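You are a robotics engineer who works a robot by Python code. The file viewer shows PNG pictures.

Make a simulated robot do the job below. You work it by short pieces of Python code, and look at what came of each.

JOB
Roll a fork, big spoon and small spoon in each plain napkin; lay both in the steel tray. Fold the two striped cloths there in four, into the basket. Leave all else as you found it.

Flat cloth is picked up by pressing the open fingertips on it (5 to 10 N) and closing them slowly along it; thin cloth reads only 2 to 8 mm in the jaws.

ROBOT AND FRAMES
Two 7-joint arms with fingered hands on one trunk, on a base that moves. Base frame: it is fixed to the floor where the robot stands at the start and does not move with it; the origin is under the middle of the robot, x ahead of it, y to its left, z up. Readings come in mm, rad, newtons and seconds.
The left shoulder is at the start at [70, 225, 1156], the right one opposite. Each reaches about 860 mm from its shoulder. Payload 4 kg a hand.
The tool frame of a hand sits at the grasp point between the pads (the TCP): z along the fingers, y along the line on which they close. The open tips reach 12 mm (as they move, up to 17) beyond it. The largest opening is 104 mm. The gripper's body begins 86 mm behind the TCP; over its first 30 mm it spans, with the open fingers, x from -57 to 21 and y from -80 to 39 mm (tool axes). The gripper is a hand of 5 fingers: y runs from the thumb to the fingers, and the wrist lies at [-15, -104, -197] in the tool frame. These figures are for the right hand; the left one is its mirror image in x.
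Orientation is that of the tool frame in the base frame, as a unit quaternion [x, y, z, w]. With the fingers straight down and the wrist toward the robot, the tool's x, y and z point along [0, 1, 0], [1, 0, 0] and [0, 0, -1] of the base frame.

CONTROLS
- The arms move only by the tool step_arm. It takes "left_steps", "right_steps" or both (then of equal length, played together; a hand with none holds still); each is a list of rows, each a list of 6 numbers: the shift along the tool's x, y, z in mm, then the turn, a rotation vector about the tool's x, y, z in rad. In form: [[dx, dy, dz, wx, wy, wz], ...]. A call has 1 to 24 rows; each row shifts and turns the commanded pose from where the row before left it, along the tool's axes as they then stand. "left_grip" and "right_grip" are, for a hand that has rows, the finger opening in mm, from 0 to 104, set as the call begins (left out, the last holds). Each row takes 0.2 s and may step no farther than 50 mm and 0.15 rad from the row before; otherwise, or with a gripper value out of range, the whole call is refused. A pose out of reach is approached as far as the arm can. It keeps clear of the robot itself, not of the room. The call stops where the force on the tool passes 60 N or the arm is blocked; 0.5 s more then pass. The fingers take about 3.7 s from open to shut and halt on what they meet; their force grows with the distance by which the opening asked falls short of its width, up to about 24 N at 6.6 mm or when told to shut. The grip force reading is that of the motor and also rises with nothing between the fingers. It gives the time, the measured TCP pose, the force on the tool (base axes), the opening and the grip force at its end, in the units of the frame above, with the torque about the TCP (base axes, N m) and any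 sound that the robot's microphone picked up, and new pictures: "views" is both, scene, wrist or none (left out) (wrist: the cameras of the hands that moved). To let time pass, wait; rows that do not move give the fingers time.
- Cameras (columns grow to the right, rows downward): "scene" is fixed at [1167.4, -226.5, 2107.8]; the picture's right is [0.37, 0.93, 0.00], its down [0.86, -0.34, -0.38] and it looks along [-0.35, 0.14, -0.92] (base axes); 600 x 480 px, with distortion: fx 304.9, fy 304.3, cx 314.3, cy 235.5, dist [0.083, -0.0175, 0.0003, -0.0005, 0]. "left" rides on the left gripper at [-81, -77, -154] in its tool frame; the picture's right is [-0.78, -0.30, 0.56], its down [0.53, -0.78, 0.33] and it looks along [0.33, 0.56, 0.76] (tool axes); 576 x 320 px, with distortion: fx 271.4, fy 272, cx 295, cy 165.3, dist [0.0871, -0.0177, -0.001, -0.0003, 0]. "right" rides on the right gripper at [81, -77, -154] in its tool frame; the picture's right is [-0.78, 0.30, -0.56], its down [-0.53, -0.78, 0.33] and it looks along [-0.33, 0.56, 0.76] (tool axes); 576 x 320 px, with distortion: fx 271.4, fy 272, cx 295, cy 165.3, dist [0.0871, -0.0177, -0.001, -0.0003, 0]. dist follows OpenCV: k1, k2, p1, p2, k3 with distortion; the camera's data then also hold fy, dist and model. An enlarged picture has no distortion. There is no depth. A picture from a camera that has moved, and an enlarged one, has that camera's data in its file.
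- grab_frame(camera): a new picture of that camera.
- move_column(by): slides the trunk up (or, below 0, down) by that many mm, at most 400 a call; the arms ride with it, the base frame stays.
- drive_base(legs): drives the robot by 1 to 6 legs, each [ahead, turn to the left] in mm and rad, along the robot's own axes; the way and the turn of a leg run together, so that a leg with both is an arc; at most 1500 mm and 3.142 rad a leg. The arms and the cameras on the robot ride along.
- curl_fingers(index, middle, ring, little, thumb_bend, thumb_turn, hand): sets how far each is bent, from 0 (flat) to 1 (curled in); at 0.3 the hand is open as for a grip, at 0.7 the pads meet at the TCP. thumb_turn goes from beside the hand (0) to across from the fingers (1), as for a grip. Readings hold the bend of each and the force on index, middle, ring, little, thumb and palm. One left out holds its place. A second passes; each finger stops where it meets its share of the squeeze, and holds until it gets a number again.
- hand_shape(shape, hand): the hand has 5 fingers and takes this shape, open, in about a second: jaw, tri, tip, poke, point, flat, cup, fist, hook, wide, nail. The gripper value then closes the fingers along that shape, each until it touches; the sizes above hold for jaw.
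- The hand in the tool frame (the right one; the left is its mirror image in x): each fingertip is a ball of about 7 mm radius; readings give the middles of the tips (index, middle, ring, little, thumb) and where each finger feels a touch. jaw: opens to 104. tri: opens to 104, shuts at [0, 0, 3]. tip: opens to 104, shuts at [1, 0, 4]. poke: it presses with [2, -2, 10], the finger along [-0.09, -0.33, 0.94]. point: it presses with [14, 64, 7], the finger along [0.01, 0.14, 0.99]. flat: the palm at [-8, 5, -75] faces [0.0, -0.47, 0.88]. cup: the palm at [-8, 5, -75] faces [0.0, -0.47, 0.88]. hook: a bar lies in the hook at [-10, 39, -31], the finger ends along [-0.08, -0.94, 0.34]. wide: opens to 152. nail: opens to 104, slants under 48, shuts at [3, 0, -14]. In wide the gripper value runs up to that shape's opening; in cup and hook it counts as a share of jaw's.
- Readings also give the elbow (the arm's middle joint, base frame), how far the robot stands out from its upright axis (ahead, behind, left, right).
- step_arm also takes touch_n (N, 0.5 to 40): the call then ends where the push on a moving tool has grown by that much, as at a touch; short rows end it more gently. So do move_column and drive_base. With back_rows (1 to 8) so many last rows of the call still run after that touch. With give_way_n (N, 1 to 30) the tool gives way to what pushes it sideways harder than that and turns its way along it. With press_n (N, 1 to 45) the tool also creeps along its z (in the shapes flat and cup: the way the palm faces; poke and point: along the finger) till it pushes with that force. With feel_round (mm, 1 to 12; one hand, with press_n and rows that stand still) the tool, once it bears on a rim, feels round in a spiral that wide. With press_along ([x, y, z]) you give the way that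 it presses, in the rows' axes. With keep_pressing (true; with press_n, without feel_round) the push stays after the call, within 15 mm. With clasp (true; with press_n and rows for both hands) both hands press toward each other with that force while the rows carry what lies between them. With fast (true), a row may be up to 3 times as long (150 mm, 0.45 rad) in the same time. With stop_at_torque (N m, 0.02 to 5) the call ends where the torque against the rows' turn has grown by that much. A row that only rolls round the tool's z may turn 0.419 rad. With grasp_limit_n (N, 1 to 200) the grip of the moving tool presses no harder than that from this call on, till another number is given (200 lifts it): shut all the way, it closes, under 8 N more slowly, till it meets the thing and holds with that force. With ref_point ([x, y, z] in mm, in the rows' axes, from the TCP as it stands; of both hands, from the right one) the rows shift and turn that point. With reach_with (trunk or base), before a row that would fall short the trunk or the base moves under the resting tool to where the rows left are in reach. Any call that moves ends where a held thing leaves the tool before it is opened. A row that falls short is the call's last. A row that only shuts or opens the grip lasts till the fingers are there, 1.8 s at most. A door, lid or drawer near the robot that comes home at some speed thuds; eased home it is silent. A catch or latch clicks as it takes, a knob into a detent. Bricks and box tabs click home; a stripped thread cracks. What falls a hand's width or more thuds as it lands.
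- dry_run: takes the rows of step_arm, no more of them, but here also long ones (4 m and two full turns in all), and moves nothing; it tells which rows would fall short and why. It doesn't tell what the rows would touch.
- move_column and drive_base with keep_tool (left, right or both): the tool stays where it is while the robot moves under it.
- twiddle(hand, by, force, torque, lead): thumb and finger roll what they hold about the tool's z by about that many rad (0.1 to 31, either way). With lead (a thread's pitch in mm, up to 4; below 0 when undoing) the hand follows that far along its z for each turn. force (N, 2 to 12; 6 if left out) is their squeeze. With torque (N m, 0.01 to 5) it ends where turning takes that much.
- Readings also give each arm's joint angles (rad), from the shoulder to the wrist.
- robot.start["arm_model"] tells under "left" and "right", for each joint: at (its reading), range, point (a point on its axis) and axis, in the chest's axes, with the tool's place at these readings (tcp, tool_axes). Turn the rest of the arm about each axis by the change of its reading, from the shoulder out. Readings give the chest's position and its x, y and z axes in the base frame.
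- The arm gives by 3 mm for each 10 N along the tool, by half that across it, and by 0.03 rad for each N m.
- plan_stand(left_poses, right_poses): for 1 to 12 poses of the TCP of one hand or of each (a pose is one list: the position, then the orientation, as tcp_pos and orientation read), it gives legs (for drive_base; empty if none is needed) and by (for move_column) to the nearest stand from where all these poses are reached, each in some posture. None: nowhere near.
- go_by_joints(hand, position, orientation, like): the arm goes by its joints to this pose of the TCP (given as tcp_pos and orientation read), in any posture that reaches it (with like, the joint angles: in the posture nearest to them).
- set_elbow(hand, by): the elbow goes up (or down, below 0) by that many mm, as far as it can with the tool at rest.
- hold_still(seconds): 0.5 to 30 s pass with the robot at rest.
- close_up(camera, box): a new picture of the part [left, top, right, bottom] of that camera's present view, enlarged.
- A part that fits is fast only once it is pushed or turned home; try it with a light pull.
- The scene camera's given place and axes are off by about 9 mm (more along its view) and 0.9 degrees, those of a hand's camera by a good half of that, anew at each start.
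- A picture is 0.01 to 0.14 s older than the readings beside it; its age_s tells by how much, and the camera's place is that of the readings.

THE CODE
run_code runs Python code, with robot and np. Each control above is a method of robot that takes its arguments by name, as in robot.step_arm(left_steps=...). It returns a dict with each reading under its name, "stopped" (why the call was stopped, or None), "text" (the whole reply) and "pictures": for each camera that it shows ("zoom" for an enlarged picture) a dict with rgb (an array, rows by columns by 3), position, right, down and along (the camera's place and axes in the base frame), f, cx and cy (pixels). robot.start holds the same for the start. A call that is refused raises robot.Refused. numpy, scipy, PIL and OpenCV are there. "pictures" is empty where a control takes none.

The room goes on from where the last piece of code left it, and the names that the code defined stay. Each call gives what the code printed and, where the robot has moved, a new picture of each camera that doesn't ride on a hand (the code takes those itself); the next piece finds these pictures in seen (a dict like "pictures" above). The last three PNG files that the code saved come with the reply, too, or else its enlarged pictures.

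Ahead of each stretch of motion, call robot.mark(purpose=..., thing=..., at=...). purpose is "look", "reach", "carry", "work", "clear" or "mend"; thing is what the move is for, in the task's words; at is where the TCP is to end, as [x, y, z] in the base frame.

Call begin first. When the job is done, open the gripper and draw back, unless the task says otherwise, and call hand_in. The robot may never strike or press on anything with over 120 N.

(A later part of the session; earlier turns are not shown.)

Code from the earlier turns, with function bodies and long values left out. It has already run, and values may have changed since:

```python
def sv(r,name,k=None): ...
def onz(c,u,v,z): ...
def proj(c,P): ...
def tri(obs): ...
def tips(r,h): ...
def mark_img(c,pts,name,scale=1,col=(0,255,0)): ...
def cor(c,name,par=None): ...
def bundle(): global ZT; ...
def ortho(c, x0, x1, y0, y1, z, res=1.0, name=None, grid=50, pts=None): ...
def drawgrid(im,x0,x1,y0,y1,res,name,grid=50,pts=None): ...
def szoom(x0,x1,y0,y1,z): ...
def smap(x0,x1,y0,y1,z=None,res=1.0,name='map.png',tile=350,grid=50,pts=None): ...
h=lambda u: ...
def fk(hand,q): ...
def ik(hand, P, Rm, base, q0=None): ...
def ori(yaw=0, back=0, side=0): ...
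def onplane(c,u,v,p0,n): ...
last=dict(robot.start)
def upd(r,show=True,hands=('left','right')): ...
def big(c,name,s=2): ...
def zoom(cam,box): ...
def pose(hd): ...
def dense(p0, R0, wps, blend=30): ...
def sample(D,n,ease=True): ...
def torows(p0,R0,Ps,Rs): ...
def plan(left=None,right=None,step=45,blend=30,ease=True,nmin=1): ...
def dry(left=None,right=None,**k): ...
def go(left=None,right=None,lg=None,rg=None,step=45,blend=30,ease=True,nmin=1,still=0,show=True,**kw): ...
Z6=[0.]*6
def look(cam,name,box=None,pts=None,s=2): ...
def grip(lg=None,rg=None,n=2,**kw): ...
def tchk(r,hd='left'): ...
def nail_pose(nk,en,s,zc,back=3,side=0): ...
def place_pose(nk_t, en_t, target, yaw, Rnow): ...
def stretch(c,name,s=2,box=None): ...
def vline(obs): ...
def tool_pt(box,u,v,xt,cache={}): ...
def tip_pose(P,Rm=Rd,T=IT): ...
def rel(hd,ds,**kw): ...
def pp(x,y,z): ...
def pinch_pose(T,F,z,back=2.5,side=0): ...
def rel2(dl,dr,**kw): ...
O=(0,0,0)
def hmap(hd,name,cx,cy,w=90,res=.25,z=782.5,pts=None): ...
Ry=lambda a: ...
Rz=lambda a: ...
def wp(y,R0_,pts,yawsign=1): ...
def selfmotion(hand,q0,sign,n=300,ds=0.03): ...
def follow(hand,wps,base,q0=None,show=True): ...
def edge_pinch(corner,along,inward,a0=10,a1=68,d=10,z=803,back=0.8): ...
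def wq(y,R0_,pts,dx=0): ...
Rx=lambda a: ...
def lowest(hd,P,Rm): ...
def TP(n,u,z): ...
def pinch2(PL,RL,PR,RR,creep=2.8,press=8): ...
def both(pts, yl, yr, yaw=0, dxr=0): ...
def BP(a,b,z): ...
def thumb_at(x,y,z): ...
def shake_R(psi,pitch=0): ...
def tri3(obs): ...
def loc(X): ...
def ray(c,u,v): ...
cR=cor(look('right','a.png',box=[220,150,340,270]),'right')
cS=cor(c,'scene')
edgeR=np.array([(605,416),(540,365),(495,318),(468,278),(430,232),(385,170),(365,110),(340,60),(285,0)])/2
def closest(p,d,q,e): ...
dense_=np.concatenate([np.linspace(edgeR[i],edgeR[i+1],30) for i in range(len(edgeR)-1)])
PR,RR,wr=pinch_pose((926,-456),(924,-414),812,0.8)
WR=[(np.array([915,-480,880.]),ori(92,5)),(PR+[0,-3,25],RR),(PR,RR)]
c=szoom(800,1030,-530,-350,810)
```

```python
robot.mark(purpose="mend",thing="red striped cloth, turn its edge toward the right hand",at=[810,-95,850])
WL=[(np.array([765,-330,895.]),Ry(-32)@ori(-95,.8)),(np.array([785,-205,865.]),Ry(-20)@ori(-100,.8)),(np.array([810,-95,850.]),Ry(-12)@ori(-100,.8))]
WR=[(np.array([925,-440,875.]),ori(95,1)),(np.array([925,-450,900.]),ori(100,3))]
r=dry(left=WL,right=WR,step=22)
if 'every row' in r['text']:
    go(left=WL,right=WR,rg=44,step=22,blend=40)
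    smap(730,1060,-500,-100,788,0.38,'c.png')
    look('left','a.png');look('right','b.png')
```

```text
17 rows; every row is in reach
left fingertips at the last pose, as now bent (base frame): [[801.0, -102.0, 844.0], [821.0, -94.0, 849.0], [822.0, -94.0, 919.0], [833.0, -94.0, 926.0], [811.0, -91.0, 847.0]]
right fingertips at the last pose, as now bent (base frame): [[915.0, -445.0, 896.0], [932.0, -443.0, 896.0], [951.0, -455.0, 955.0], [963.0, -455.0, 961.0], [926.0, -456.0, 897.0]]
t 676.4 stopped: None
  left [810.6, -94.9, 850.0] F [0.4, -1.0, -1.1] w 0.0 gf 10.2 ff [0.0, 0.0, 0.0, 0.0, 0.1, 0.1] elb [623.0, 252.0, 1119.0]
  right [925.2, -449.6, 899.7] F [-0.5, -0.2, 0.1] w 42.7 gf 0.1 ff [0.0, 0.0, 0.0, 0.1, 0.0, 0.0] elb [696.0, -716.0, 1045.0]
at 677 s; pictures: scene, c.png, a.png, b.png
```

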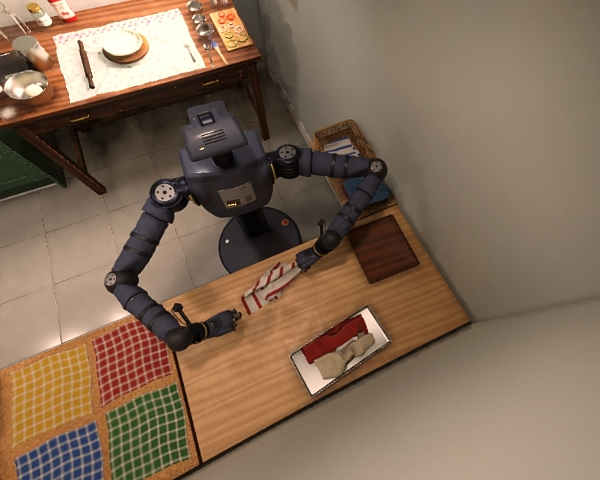

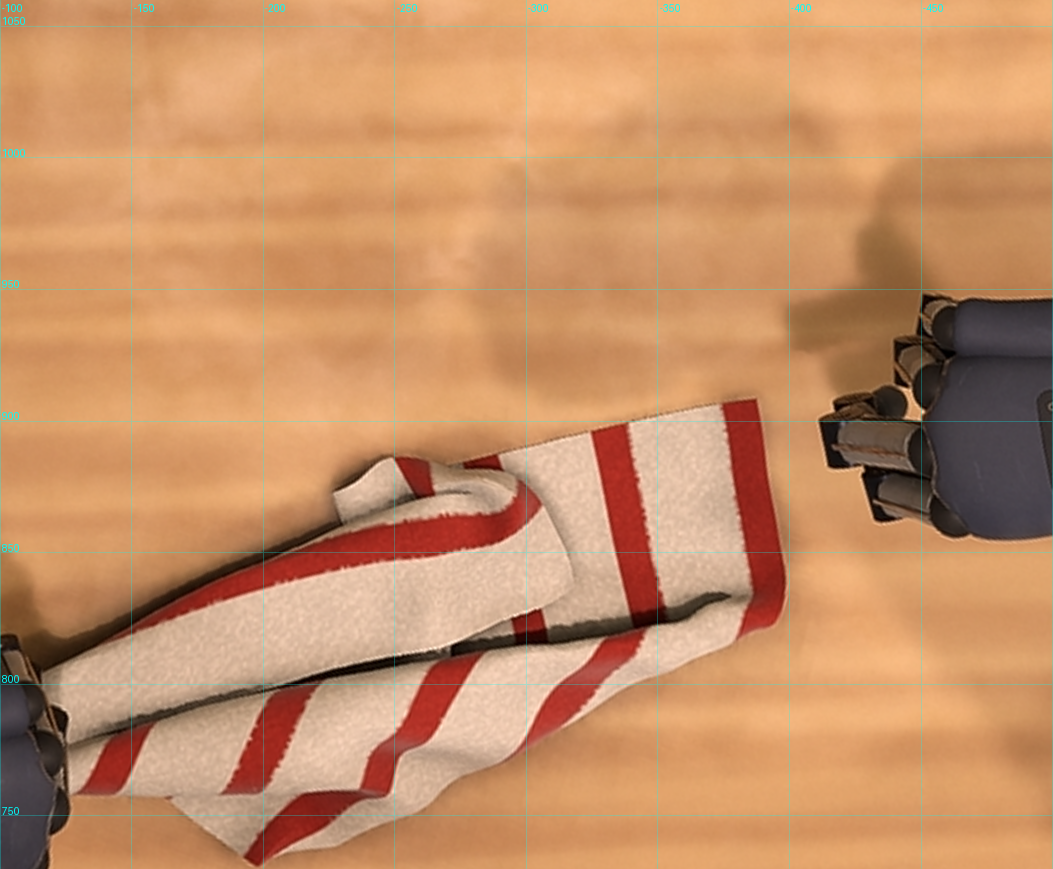

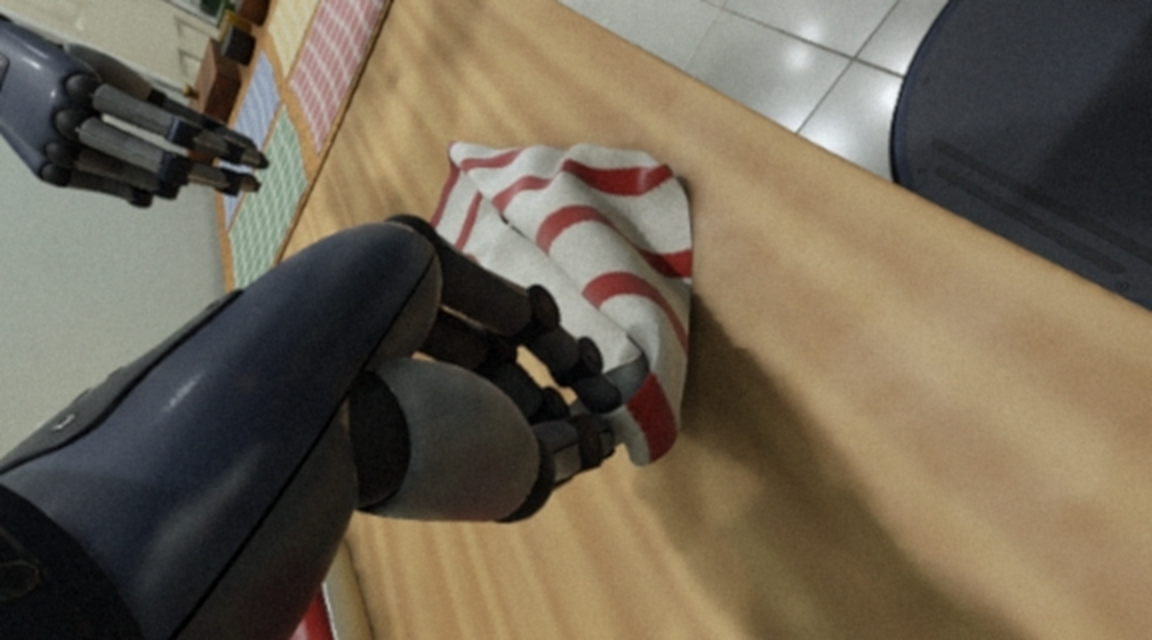

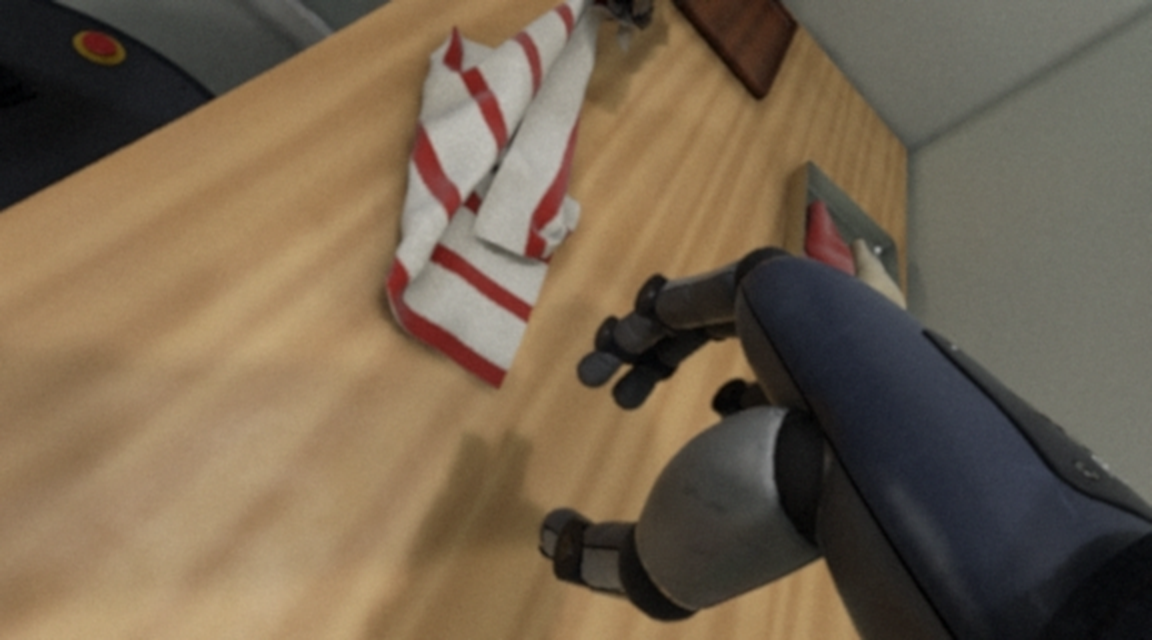

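```python
cR=cor(look('right','a.png',box=[200,50,320,170]),'right')
c=szoom(780,900,-350,-210,795);big(c,'c.png',2);cS=cor(c,'scene')
```

```text
at 677 s; pictures: a.png, c.png
```

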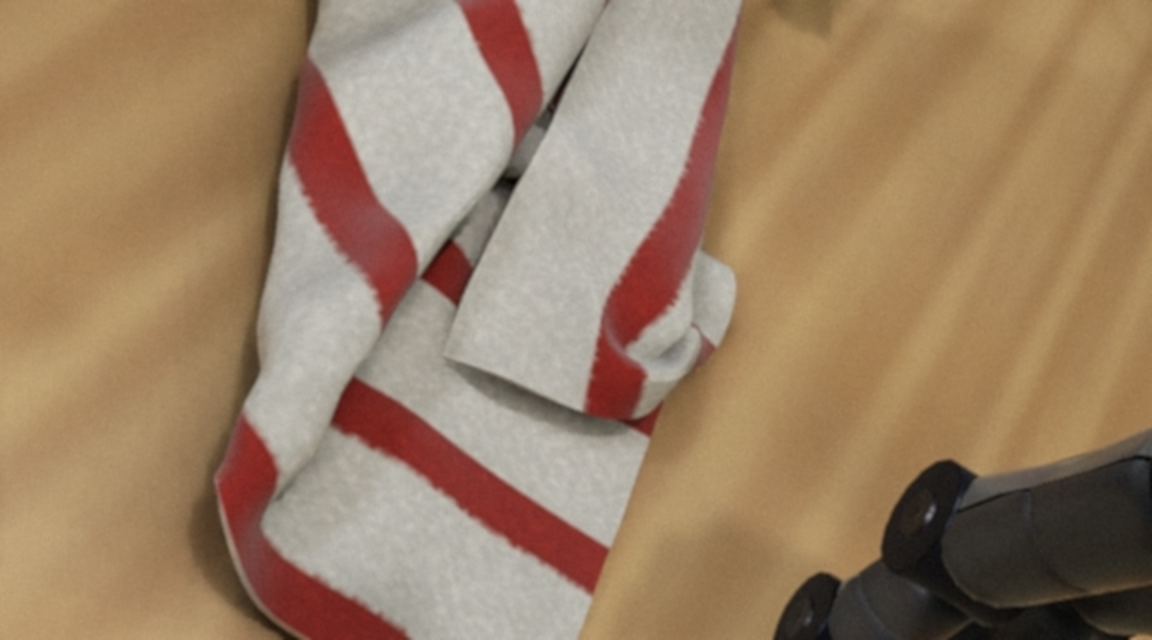

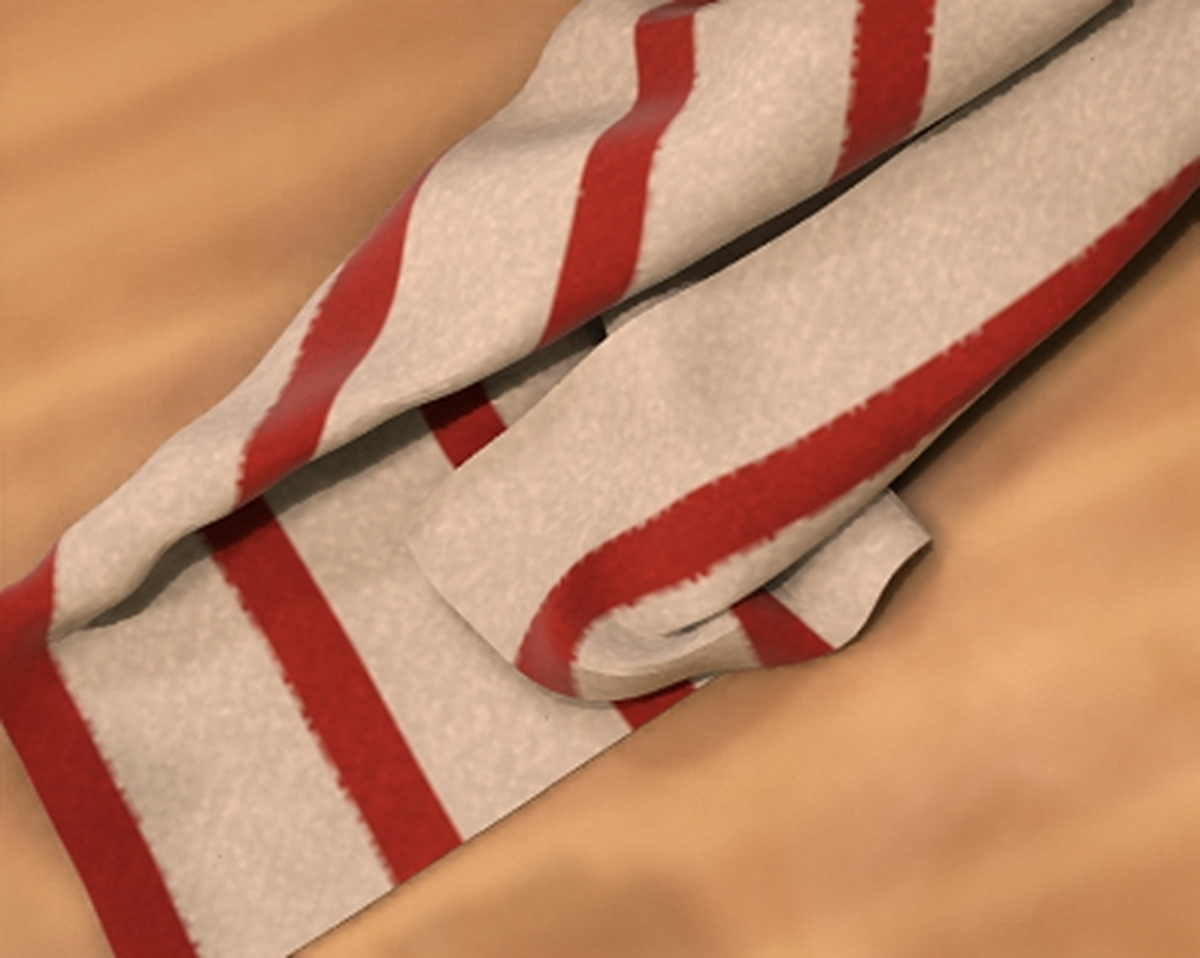

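```python
for nm,o in dict(C3=[(cR,(445,357)),(cS,(408,540))],s6e=[(cR,(585,412)),(cS,(517,666))],s6f=[(cR,(632,419)),(cS,(577,697))]).items():
    X,e=tri3(o);print(nm,X.round(1),e)
edgeR=np.array([(445,357),(460,303),(475,268),(515,185),(555,110),(585,45),(608,0)])/2
dense_=np.concatenate([np.linspace(edgeR[i],edgeR[i+1],30) for i in range(len(edgeR)-1)])
for uv in [(457,468),(510,427),(560,382),(605,340),(700,285),(830,205)]:
    p,d=ray(cS,uv[0]/2,uv[1]/2);best=min((closest(p,d,*ray(cR,*u)) for u in dense_),key=lambda x:x[1]);print(uv,best[0].round(1),round(best[1],1))
edgeR=np.array([(598,335),(608,295),(640,240),(672,195),(700,120),(735,30)])/2
dense_=np.concatenate([np.linspace(edgeR[i],edgeR[i+1],30) for i in range(len(edgeR)-1)])
for uv in [(545,600),(590,550),(700,487),(830,420)]:
    p,d=ray(cS,uv[0]/2,uv[1]/2);best=min((closest(p,d,*ray(cR,*u)) for u in dense_),key=lambda x:x[1]);print('stripe',uv,best[0].round(1),round(best[1],1))
```

```text
C3 [ 837.9 -317.7  783.2] [0.1, 0.1]
s6e [ 869.5 -305.4  788.9] [0.6, 0.6]
s6f [ 879.1 -296.7  789.2] [0.7, 0.7]
(457, 468) [ 830.5 -304.5  792.4] 0.0
(510, 427) [ 827.  -292.9  794.2] 0.0
(560, 382) [ 823.4 -281.3  798.9] 0.0
(605, 340) [ 820.1 -270.9  804.2] 0.1
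(700, 285) [ 815.8 -251.1  802.4] 0.1
(830, 205) [ 808.9 -223.5  799.6] 0.1
stripe (545, 600) [ 861.7 -296.   800.5] 1.8
stripe (590, 550) [ 856.  -285.4  801.5] 0.1
stripe (700, 487) [ 852.2 -262.8  802.4] 0.1
stripe (830, 420) [ 848.8 -236.3  803. ] 0.0
at 677 s; pictures: none, as the robot has not moved
```

```python
PR,RR,wr=pinch_pose((848,-309),(835,-259),818,0.8);print(PR,wr)
robot.mark(purpose="mend",thing="red striped cloth, take the next corner to spread it",at=[float(PR[0]),float(PR[1]),794])
WR=[(PR+[15,-35,45],RR),(PR+[0,0,12],RR),(PR,RR)]
go(right=WR,rg=37,step=30,blend=15)
hmap('right','a.png',842,-285,w=55,res=.2,z=795)
look('right','b.png')
```

```text
[ 841.5 -284.   818. ] 37.16236541235796
t 679.2 stopped: None
  right [841.1, -283.8, 818.9] F [-0.3, 2.5, 0.4] w 37.0 gf 0.1 ff [0.0, 0.1, 0.0, 0.0, 0.0, 0.0] elb [729.0, -655.0, 1001.0]
at 679 s; pictures: scene, a.png, b.png
```

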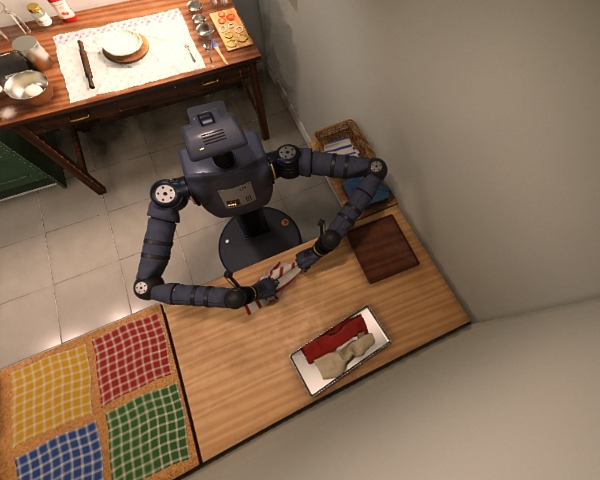

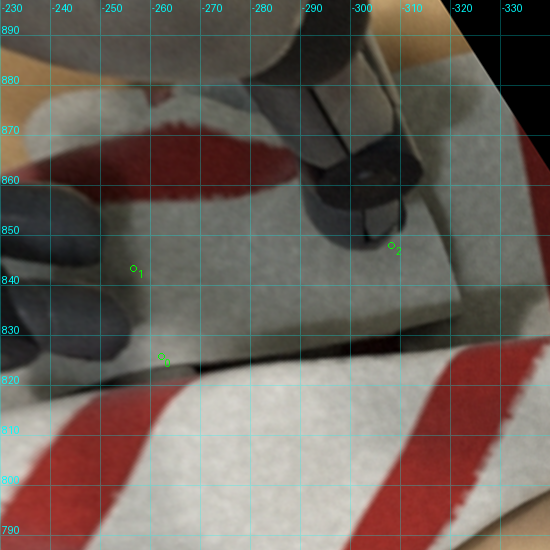

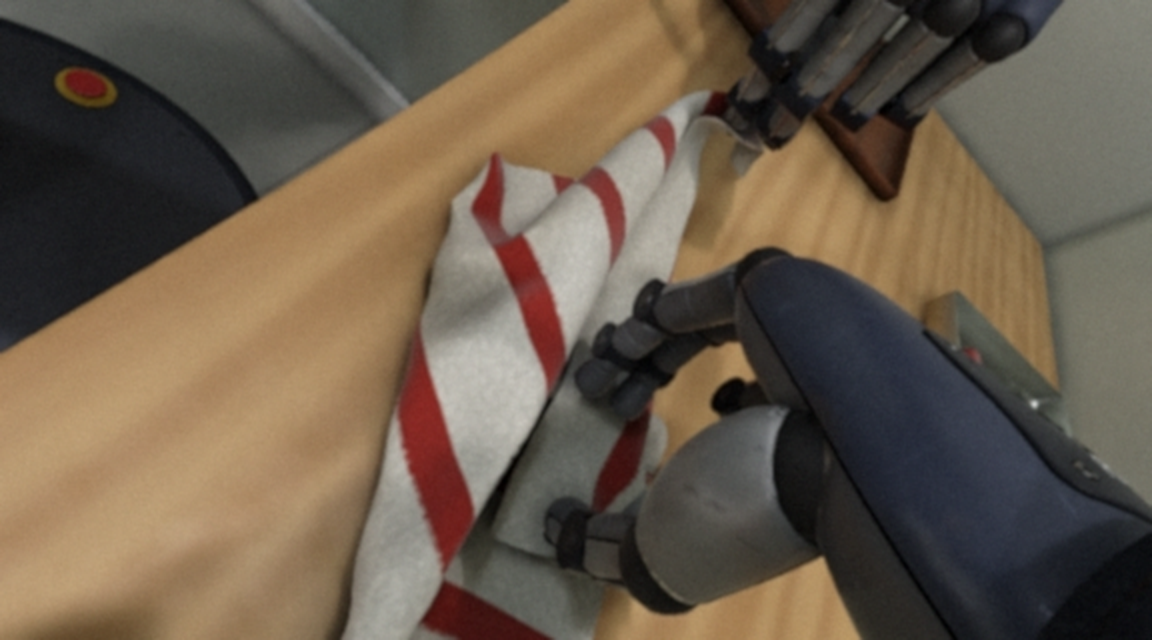

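```python
rel('right',[(3.5,0,-7),(1,0,-8),(0,0,-6),(0,0,-2),O,O,O],press_n=7,grasp_limit_n=12)
print(tips(last,'right')[[0,1,4]].round(1))
upd(robot.step_arm(right_steps=[Z6]*10,right_grip=0,press_n=7),True,('right',))
print(last['right_fingertips'])
if last['right_width']>4:
    upd(robot.step_arm(right_steps=[Z6]*6,press_n=7),True,('right',));print(last['right_fingertips'])
rel('right',[(0,0,8),(0,1,12),(0,1,15),(0,1,15),(0,1,15)])
look('right','b.png');look('left','a.png')
c=szoom(760,930,-400,-180,810);big(c,'c.png',2)
```

```text
t 681.1 stopped: None
  right [846.4, -283.9, 794.0] F [-1.1, 1.5, 6.6] w 37.4 gf 0.0 ff [0.0, 0.0, 0.0, 0.0, 0.0, 0.1] elb [726.0, -651.0, 989.0]
[[ 831.1 -262.3  790.7]
 [ 848.8 -256.9  790.7]
 [ 853.1 -308.4  789.9]]
t 685.1 stopped: None
  right [845.1, -282.3, 794.3] F [-1.8, 3.2, 7.2] w 2.0 gf 11.9 ff [0.0, 0.1, 0.1, 0.1, 0.1, 0.0] elb [726.0, -650.0, 988.0]
[[8.0, 12.9, 4.4], [-9.3, 9.8, 4.3], [-25.4, -4.9, -66.3], [-36.2, -6.0, -70.9], [0.4, -4.3, 3.2]]
t 686.6 stopped: None
  right [845.6, -280.0, 856.4] F [-0.8, 1.3, -3.4] w 1.5 gf 11.6 ff [0.1, 0.1, 0.0, 0.0, 0.1, 0.1] elb [737.0, -650.0, 1014.0]
at 687 s; pictures: scene, b.png, a.png, c.png
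```

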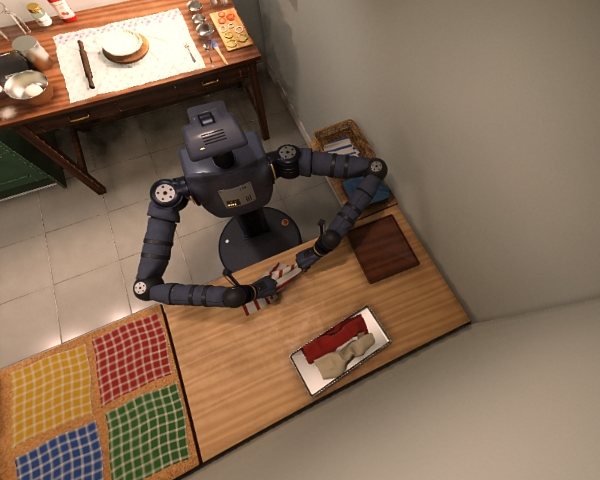

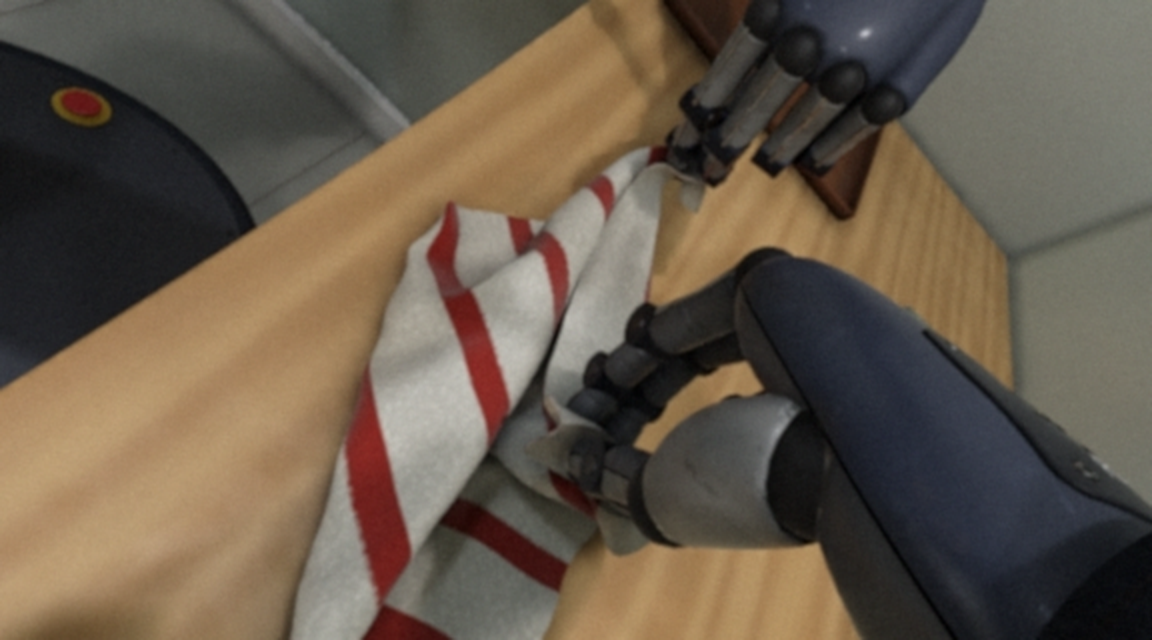

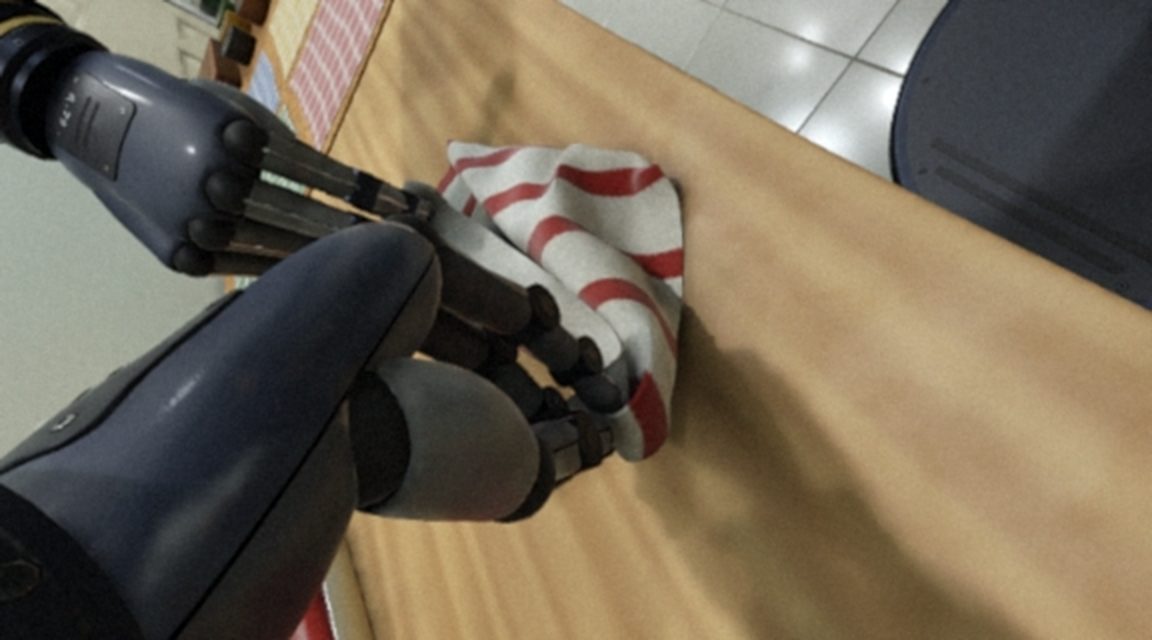

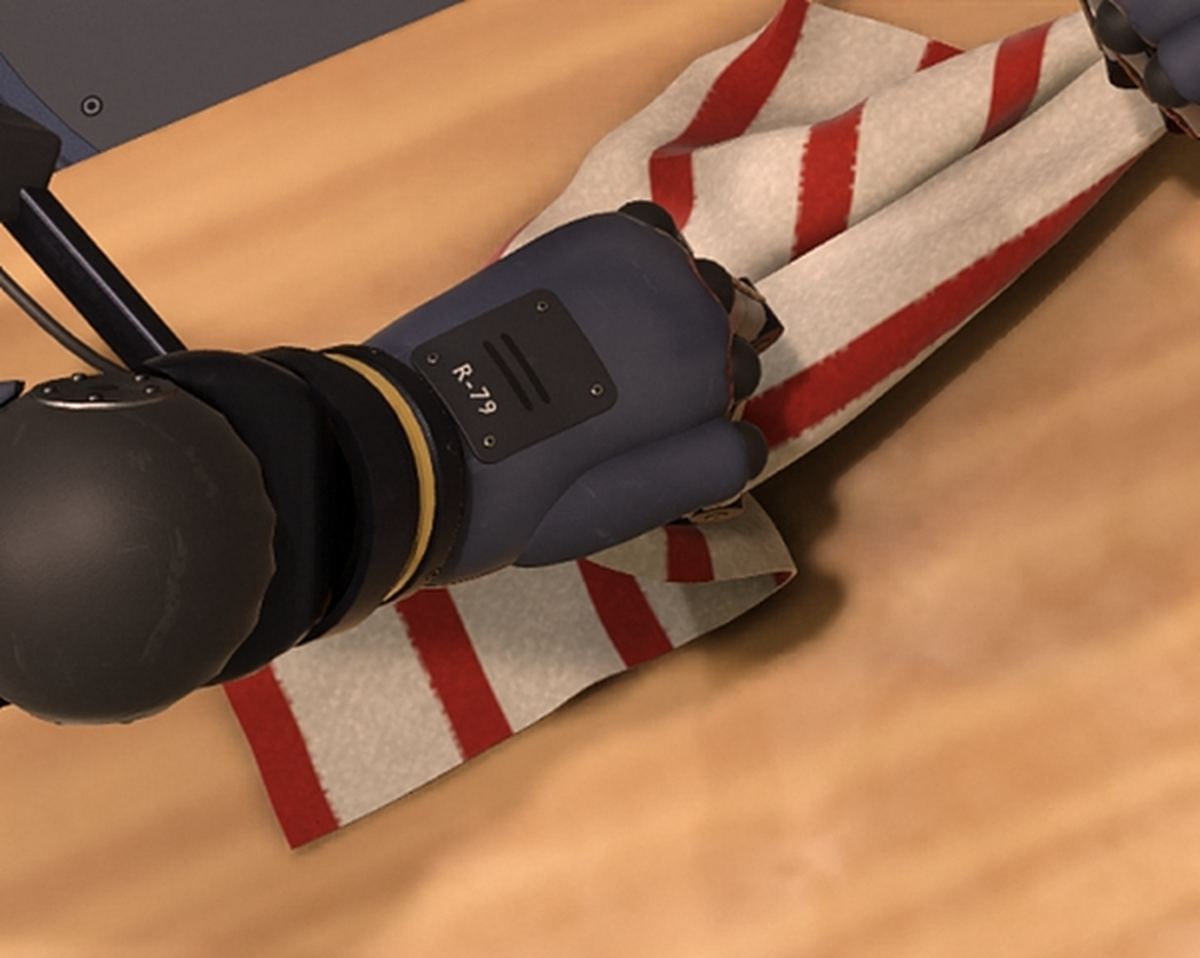

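```python
robot.mark(purpose="mend",thing="red striped cloth, hang it open from two corners",at=[1000,-452,1120])
WL=[(np.array([850,-130,940.]),Ry(-20)@ori(-95,.8)),(np.array([930,-195,1040.]),Ry(-30)@ori(-92,.8)),(np.array([1000,-248,1125.]),Ry(-38)@ori(-90,.8))]
WR=[(np.array([872,-325,940.]),ori(100,.8)),(np.array([938,-395,1040.]),ori(95,.8)),(np.array([1000,-452,1125.]),ori(92,.8))]
r=dry(left=WL,right=WR,step=25)
if 'every row' in r['text']:
    go(left=WL,right=WR,step=25,still=2)
    look('left','a.png');look('right','b.png')
    c=szoom(880,1120,-540,-170,980);big(c,'c.png',2)
```

```text
17 rows; every row is in reach
left fingertips at the last pose, as now bent (base frame): [[995.0, -257.0, 1116.0], [1009.0, -243.0, 1129.0], [980.0, -242.0, 1192.0], [986.0, -240.0, 1203.0], [1001.0, -245.0, 1123.0]]
right fingertips at the last pose, as now bent (base frame): [[993.0, -440.0, 1120.0], [1010.0, -441.0, 1120.0], [1027.0, -456.0, 1190.0], [1039.0, -457.0, 1195.0], [1002.0, -455.0, 1121.0]]
t 690.5 stopped: None
  left [1000.6, -247.6, 1125.4] F [0.2, -3.9, -1.5] w 0.0 gf 10.4 ff [0.0, 0.1, 0.0, 0.1, 0.0, 0.1] elb [729.0, 119.0, 1235.0]
  right [1002.2, -451.3, 1124.2] F [-0.2, 1.8, -0.8] w 1.5 gf 11.6 ff [0.0, 0.1, 0.0, 0.0, 0.0, 0.1] elb [758.0, -628.0, 1171.0]
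at 692 s; pictures: scene, a.png, b.png, c.png
```

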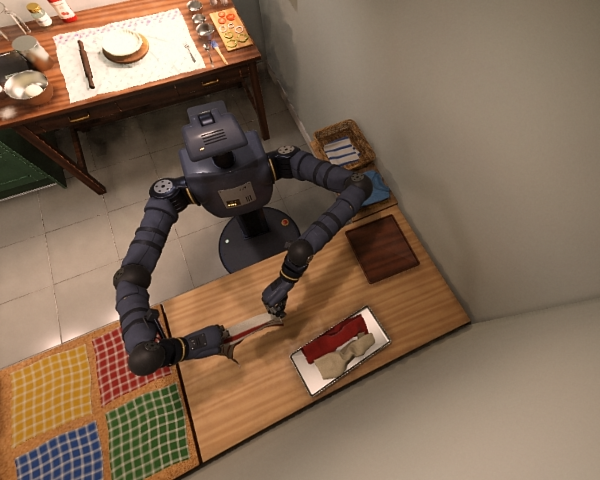

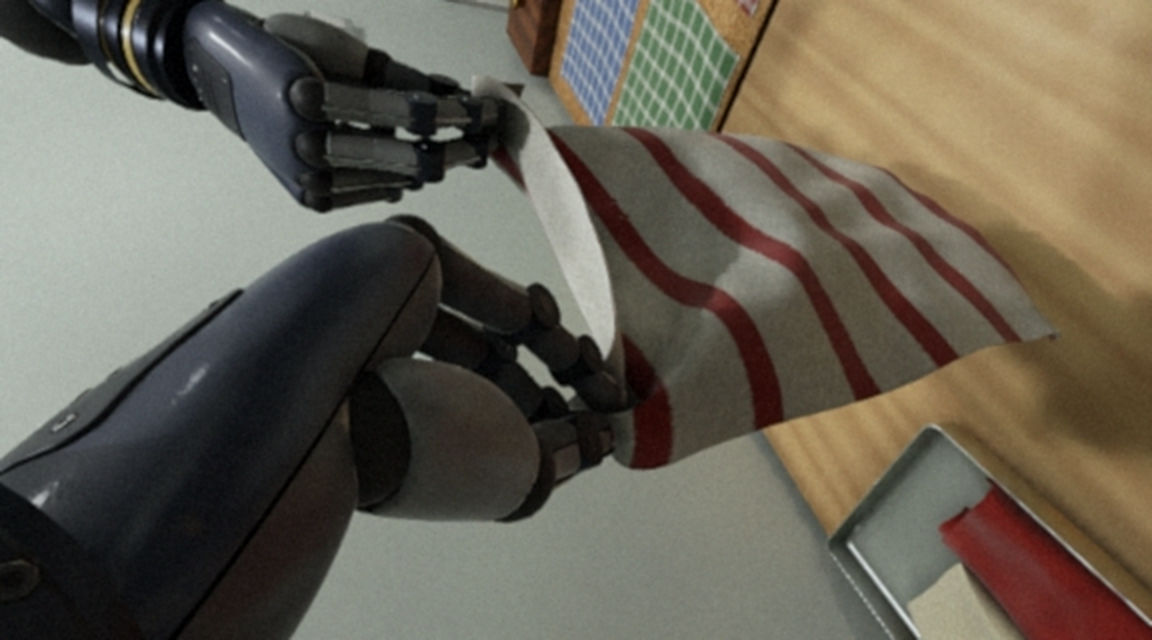

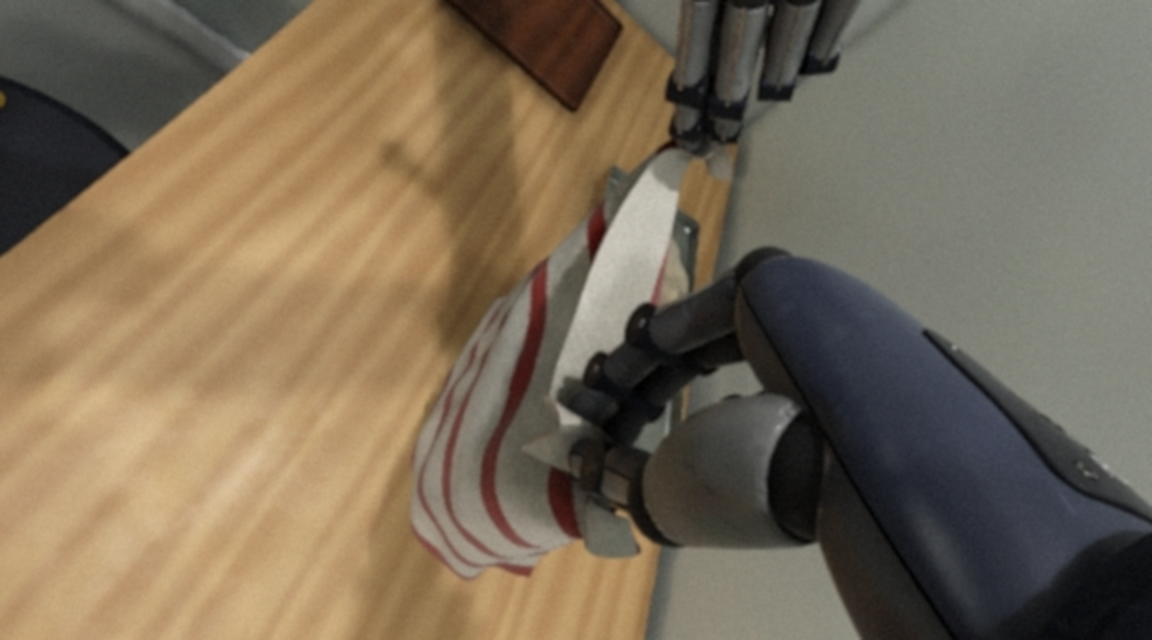

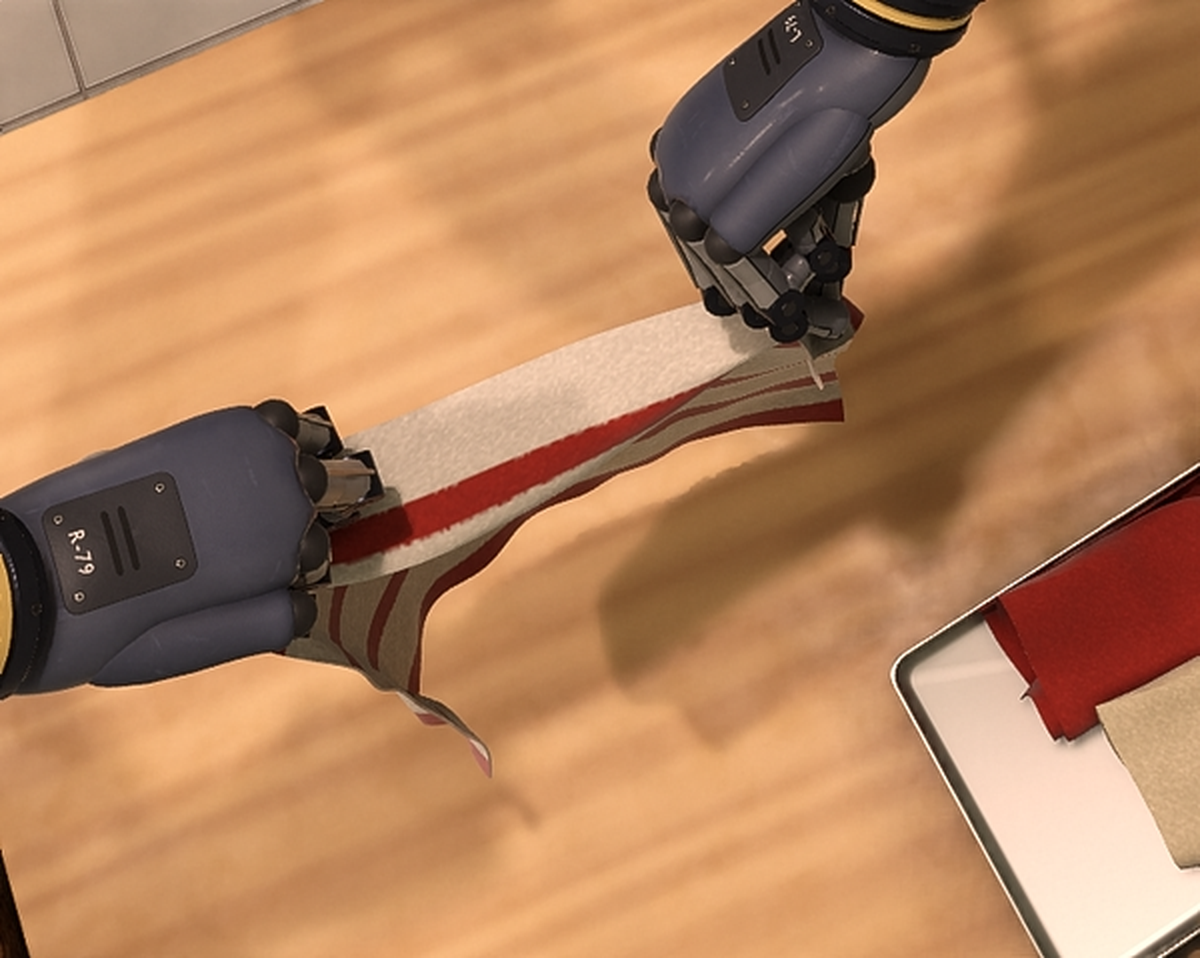

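```python
robot.mark(purpose="mend",thing="red striped cloth, lay it out flat",at=[735,-457,820])
pts=[(992,1090,36),(905,1000,26),(805,890,12),(735,822,2)]
WL=[(np.array([x,-244,z],float),Ry(-a)@ori(-90,.8)) for x,z,a in pts]
WR=[(np.array([x,-457,z],float),ori(88,.8)) for x,z,a in pts]
r=dry(left=WL,right=WR,step=25)
if 'every row' in r['text']:
    go(left=WL,right=WR,step=25,blend=25)
    smap(690,1090,-570,-150,784,0.4,'c.png')
    look('left','a.png');look('right','b.png')
```

```text
19 rows; every row is in reach
left fingertips at the last pose, as now bent (base frame): [[725.0, -254.0, 818.0], [744.0, -239.0, 820.0], [757.0, -239.0, 888.0], [768.0, -237.0, 893.0], [733.0, -242.0, 820.0]]
right fingertips at the last pose, as now bent (base frame): [[727.0, -443.0, 818.0], [743.0, -446.0, 818.0], [759.0, -463.0, 888.0], [771.0, -464.0, 893.0], [734.0, -460.0, 819.0]]
t 697.3 stopped: None
  left [733.6, -244.1, 821.8] F [-0.3, -2.8, 0.0] w 0.0 gf 9.7 ff [0.0, 0.0, 0.1, 0.0, 0.0, 0.0] elb [733.0, 157.0, 1119.0]
  right [734.3, -455.0, 821.9] F [-0.9, 1.8, -1.8] w 1.5 gf 11.8 ff [0.0, 0.1, 0.1, 0.1, 0.0, 0.1] elb [552.0, -803.0, 1054.0]
at 697 s; pictures: scene, c.png, a.png, b.png
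```

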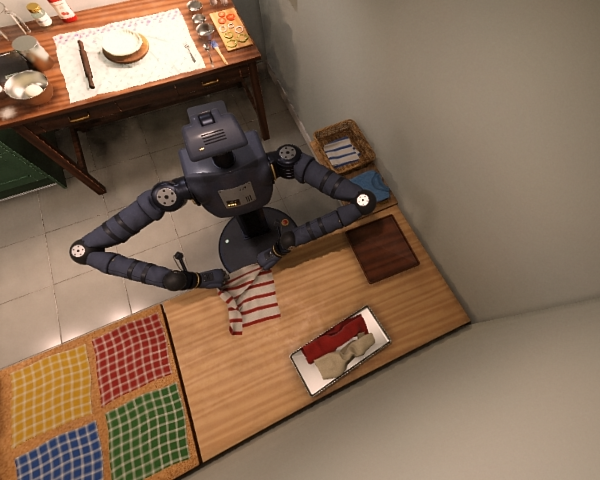

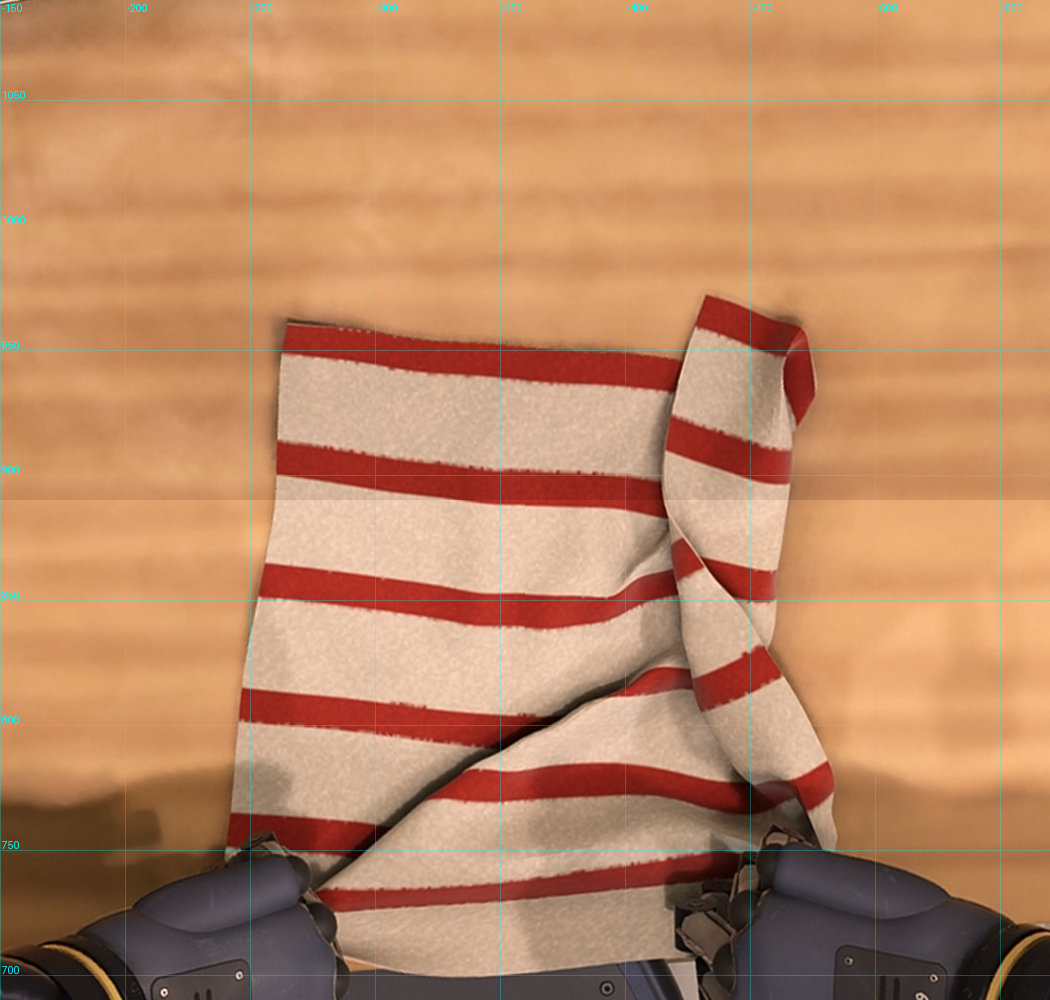

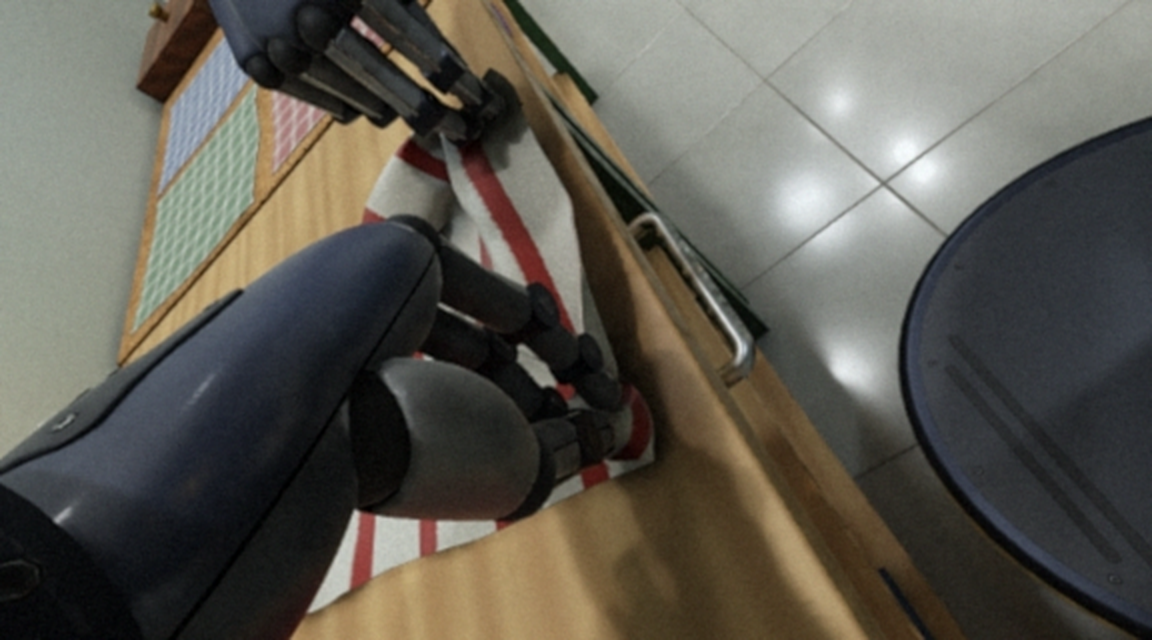

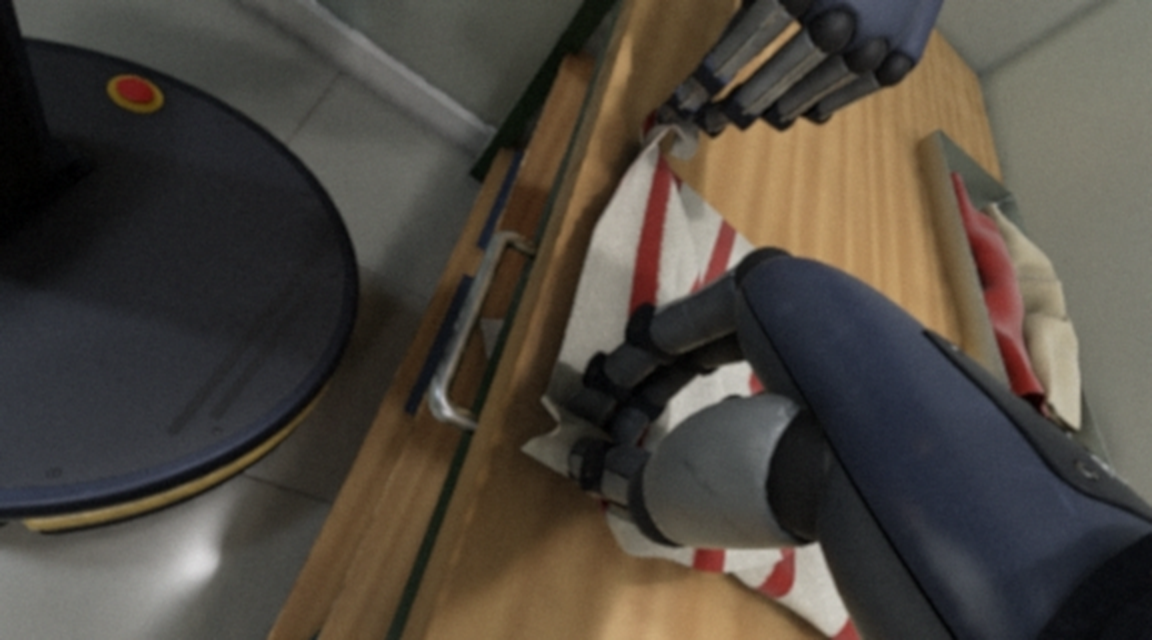

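```python
robot.mark(purpose="clear",thing="red striped cloth",at=[745,-465,850])
(Pl,Rl),(Pr,Rr)=pose('left'),pose('right')
go(left=[(Pl+[0,4,0],Rl)],right=[(Pr+[0,-4,0],Rr)],lg=40,rg=40,nmin=5,show=False)
robot.mark(purpose="reach",thing="red striped cloth, two far corners",at=[950,-480,850])
PL,RL,wl=edge_pinch((962,-265),(-8,-64),(-1,0),a0=10,a1=64,d=13.5,z=803)
WL=[(Pl+[5,6,40],Rl),(np.array([850,-262,880.]),ori(-94,1)),(PL+[-5,12,45],RL)]
WR=[(Pr+[5,-6,40],Rr),(np.array([850,-490,885.]),ori(88,1)),(np.array([930,-520,875.]),ori(88,1))]
go(left=WL,right=WR,step=30)
smap(690,1090,-570,-150,784,0.4,'c.png')
cR=cor(look('right','b.png'),'right');cL=cor(look('left','a.png'),'left')
```

```text
t 702.2 stopped: None
  left [938.3, -288.0, 848.6] F [-0.5, -0.8, -0.9] w 38.9 gf 0.0 ff [0.0, 0.1, 0.1, 0.1, 0.1, 0.0] elb [782.0, 60.0, 1095.0]
  right [929.0, -520.5, 875.8] F [-0.3, 1.7, -0.5] w 39.8 gf 0.2 ff [0.0, 0.0, 0.1, 0.0, 0.0, 0.0] elb [657.0, -750.0, 1046.0]
at 702 s; pictures: scene, c.png, b.png, a.png
```

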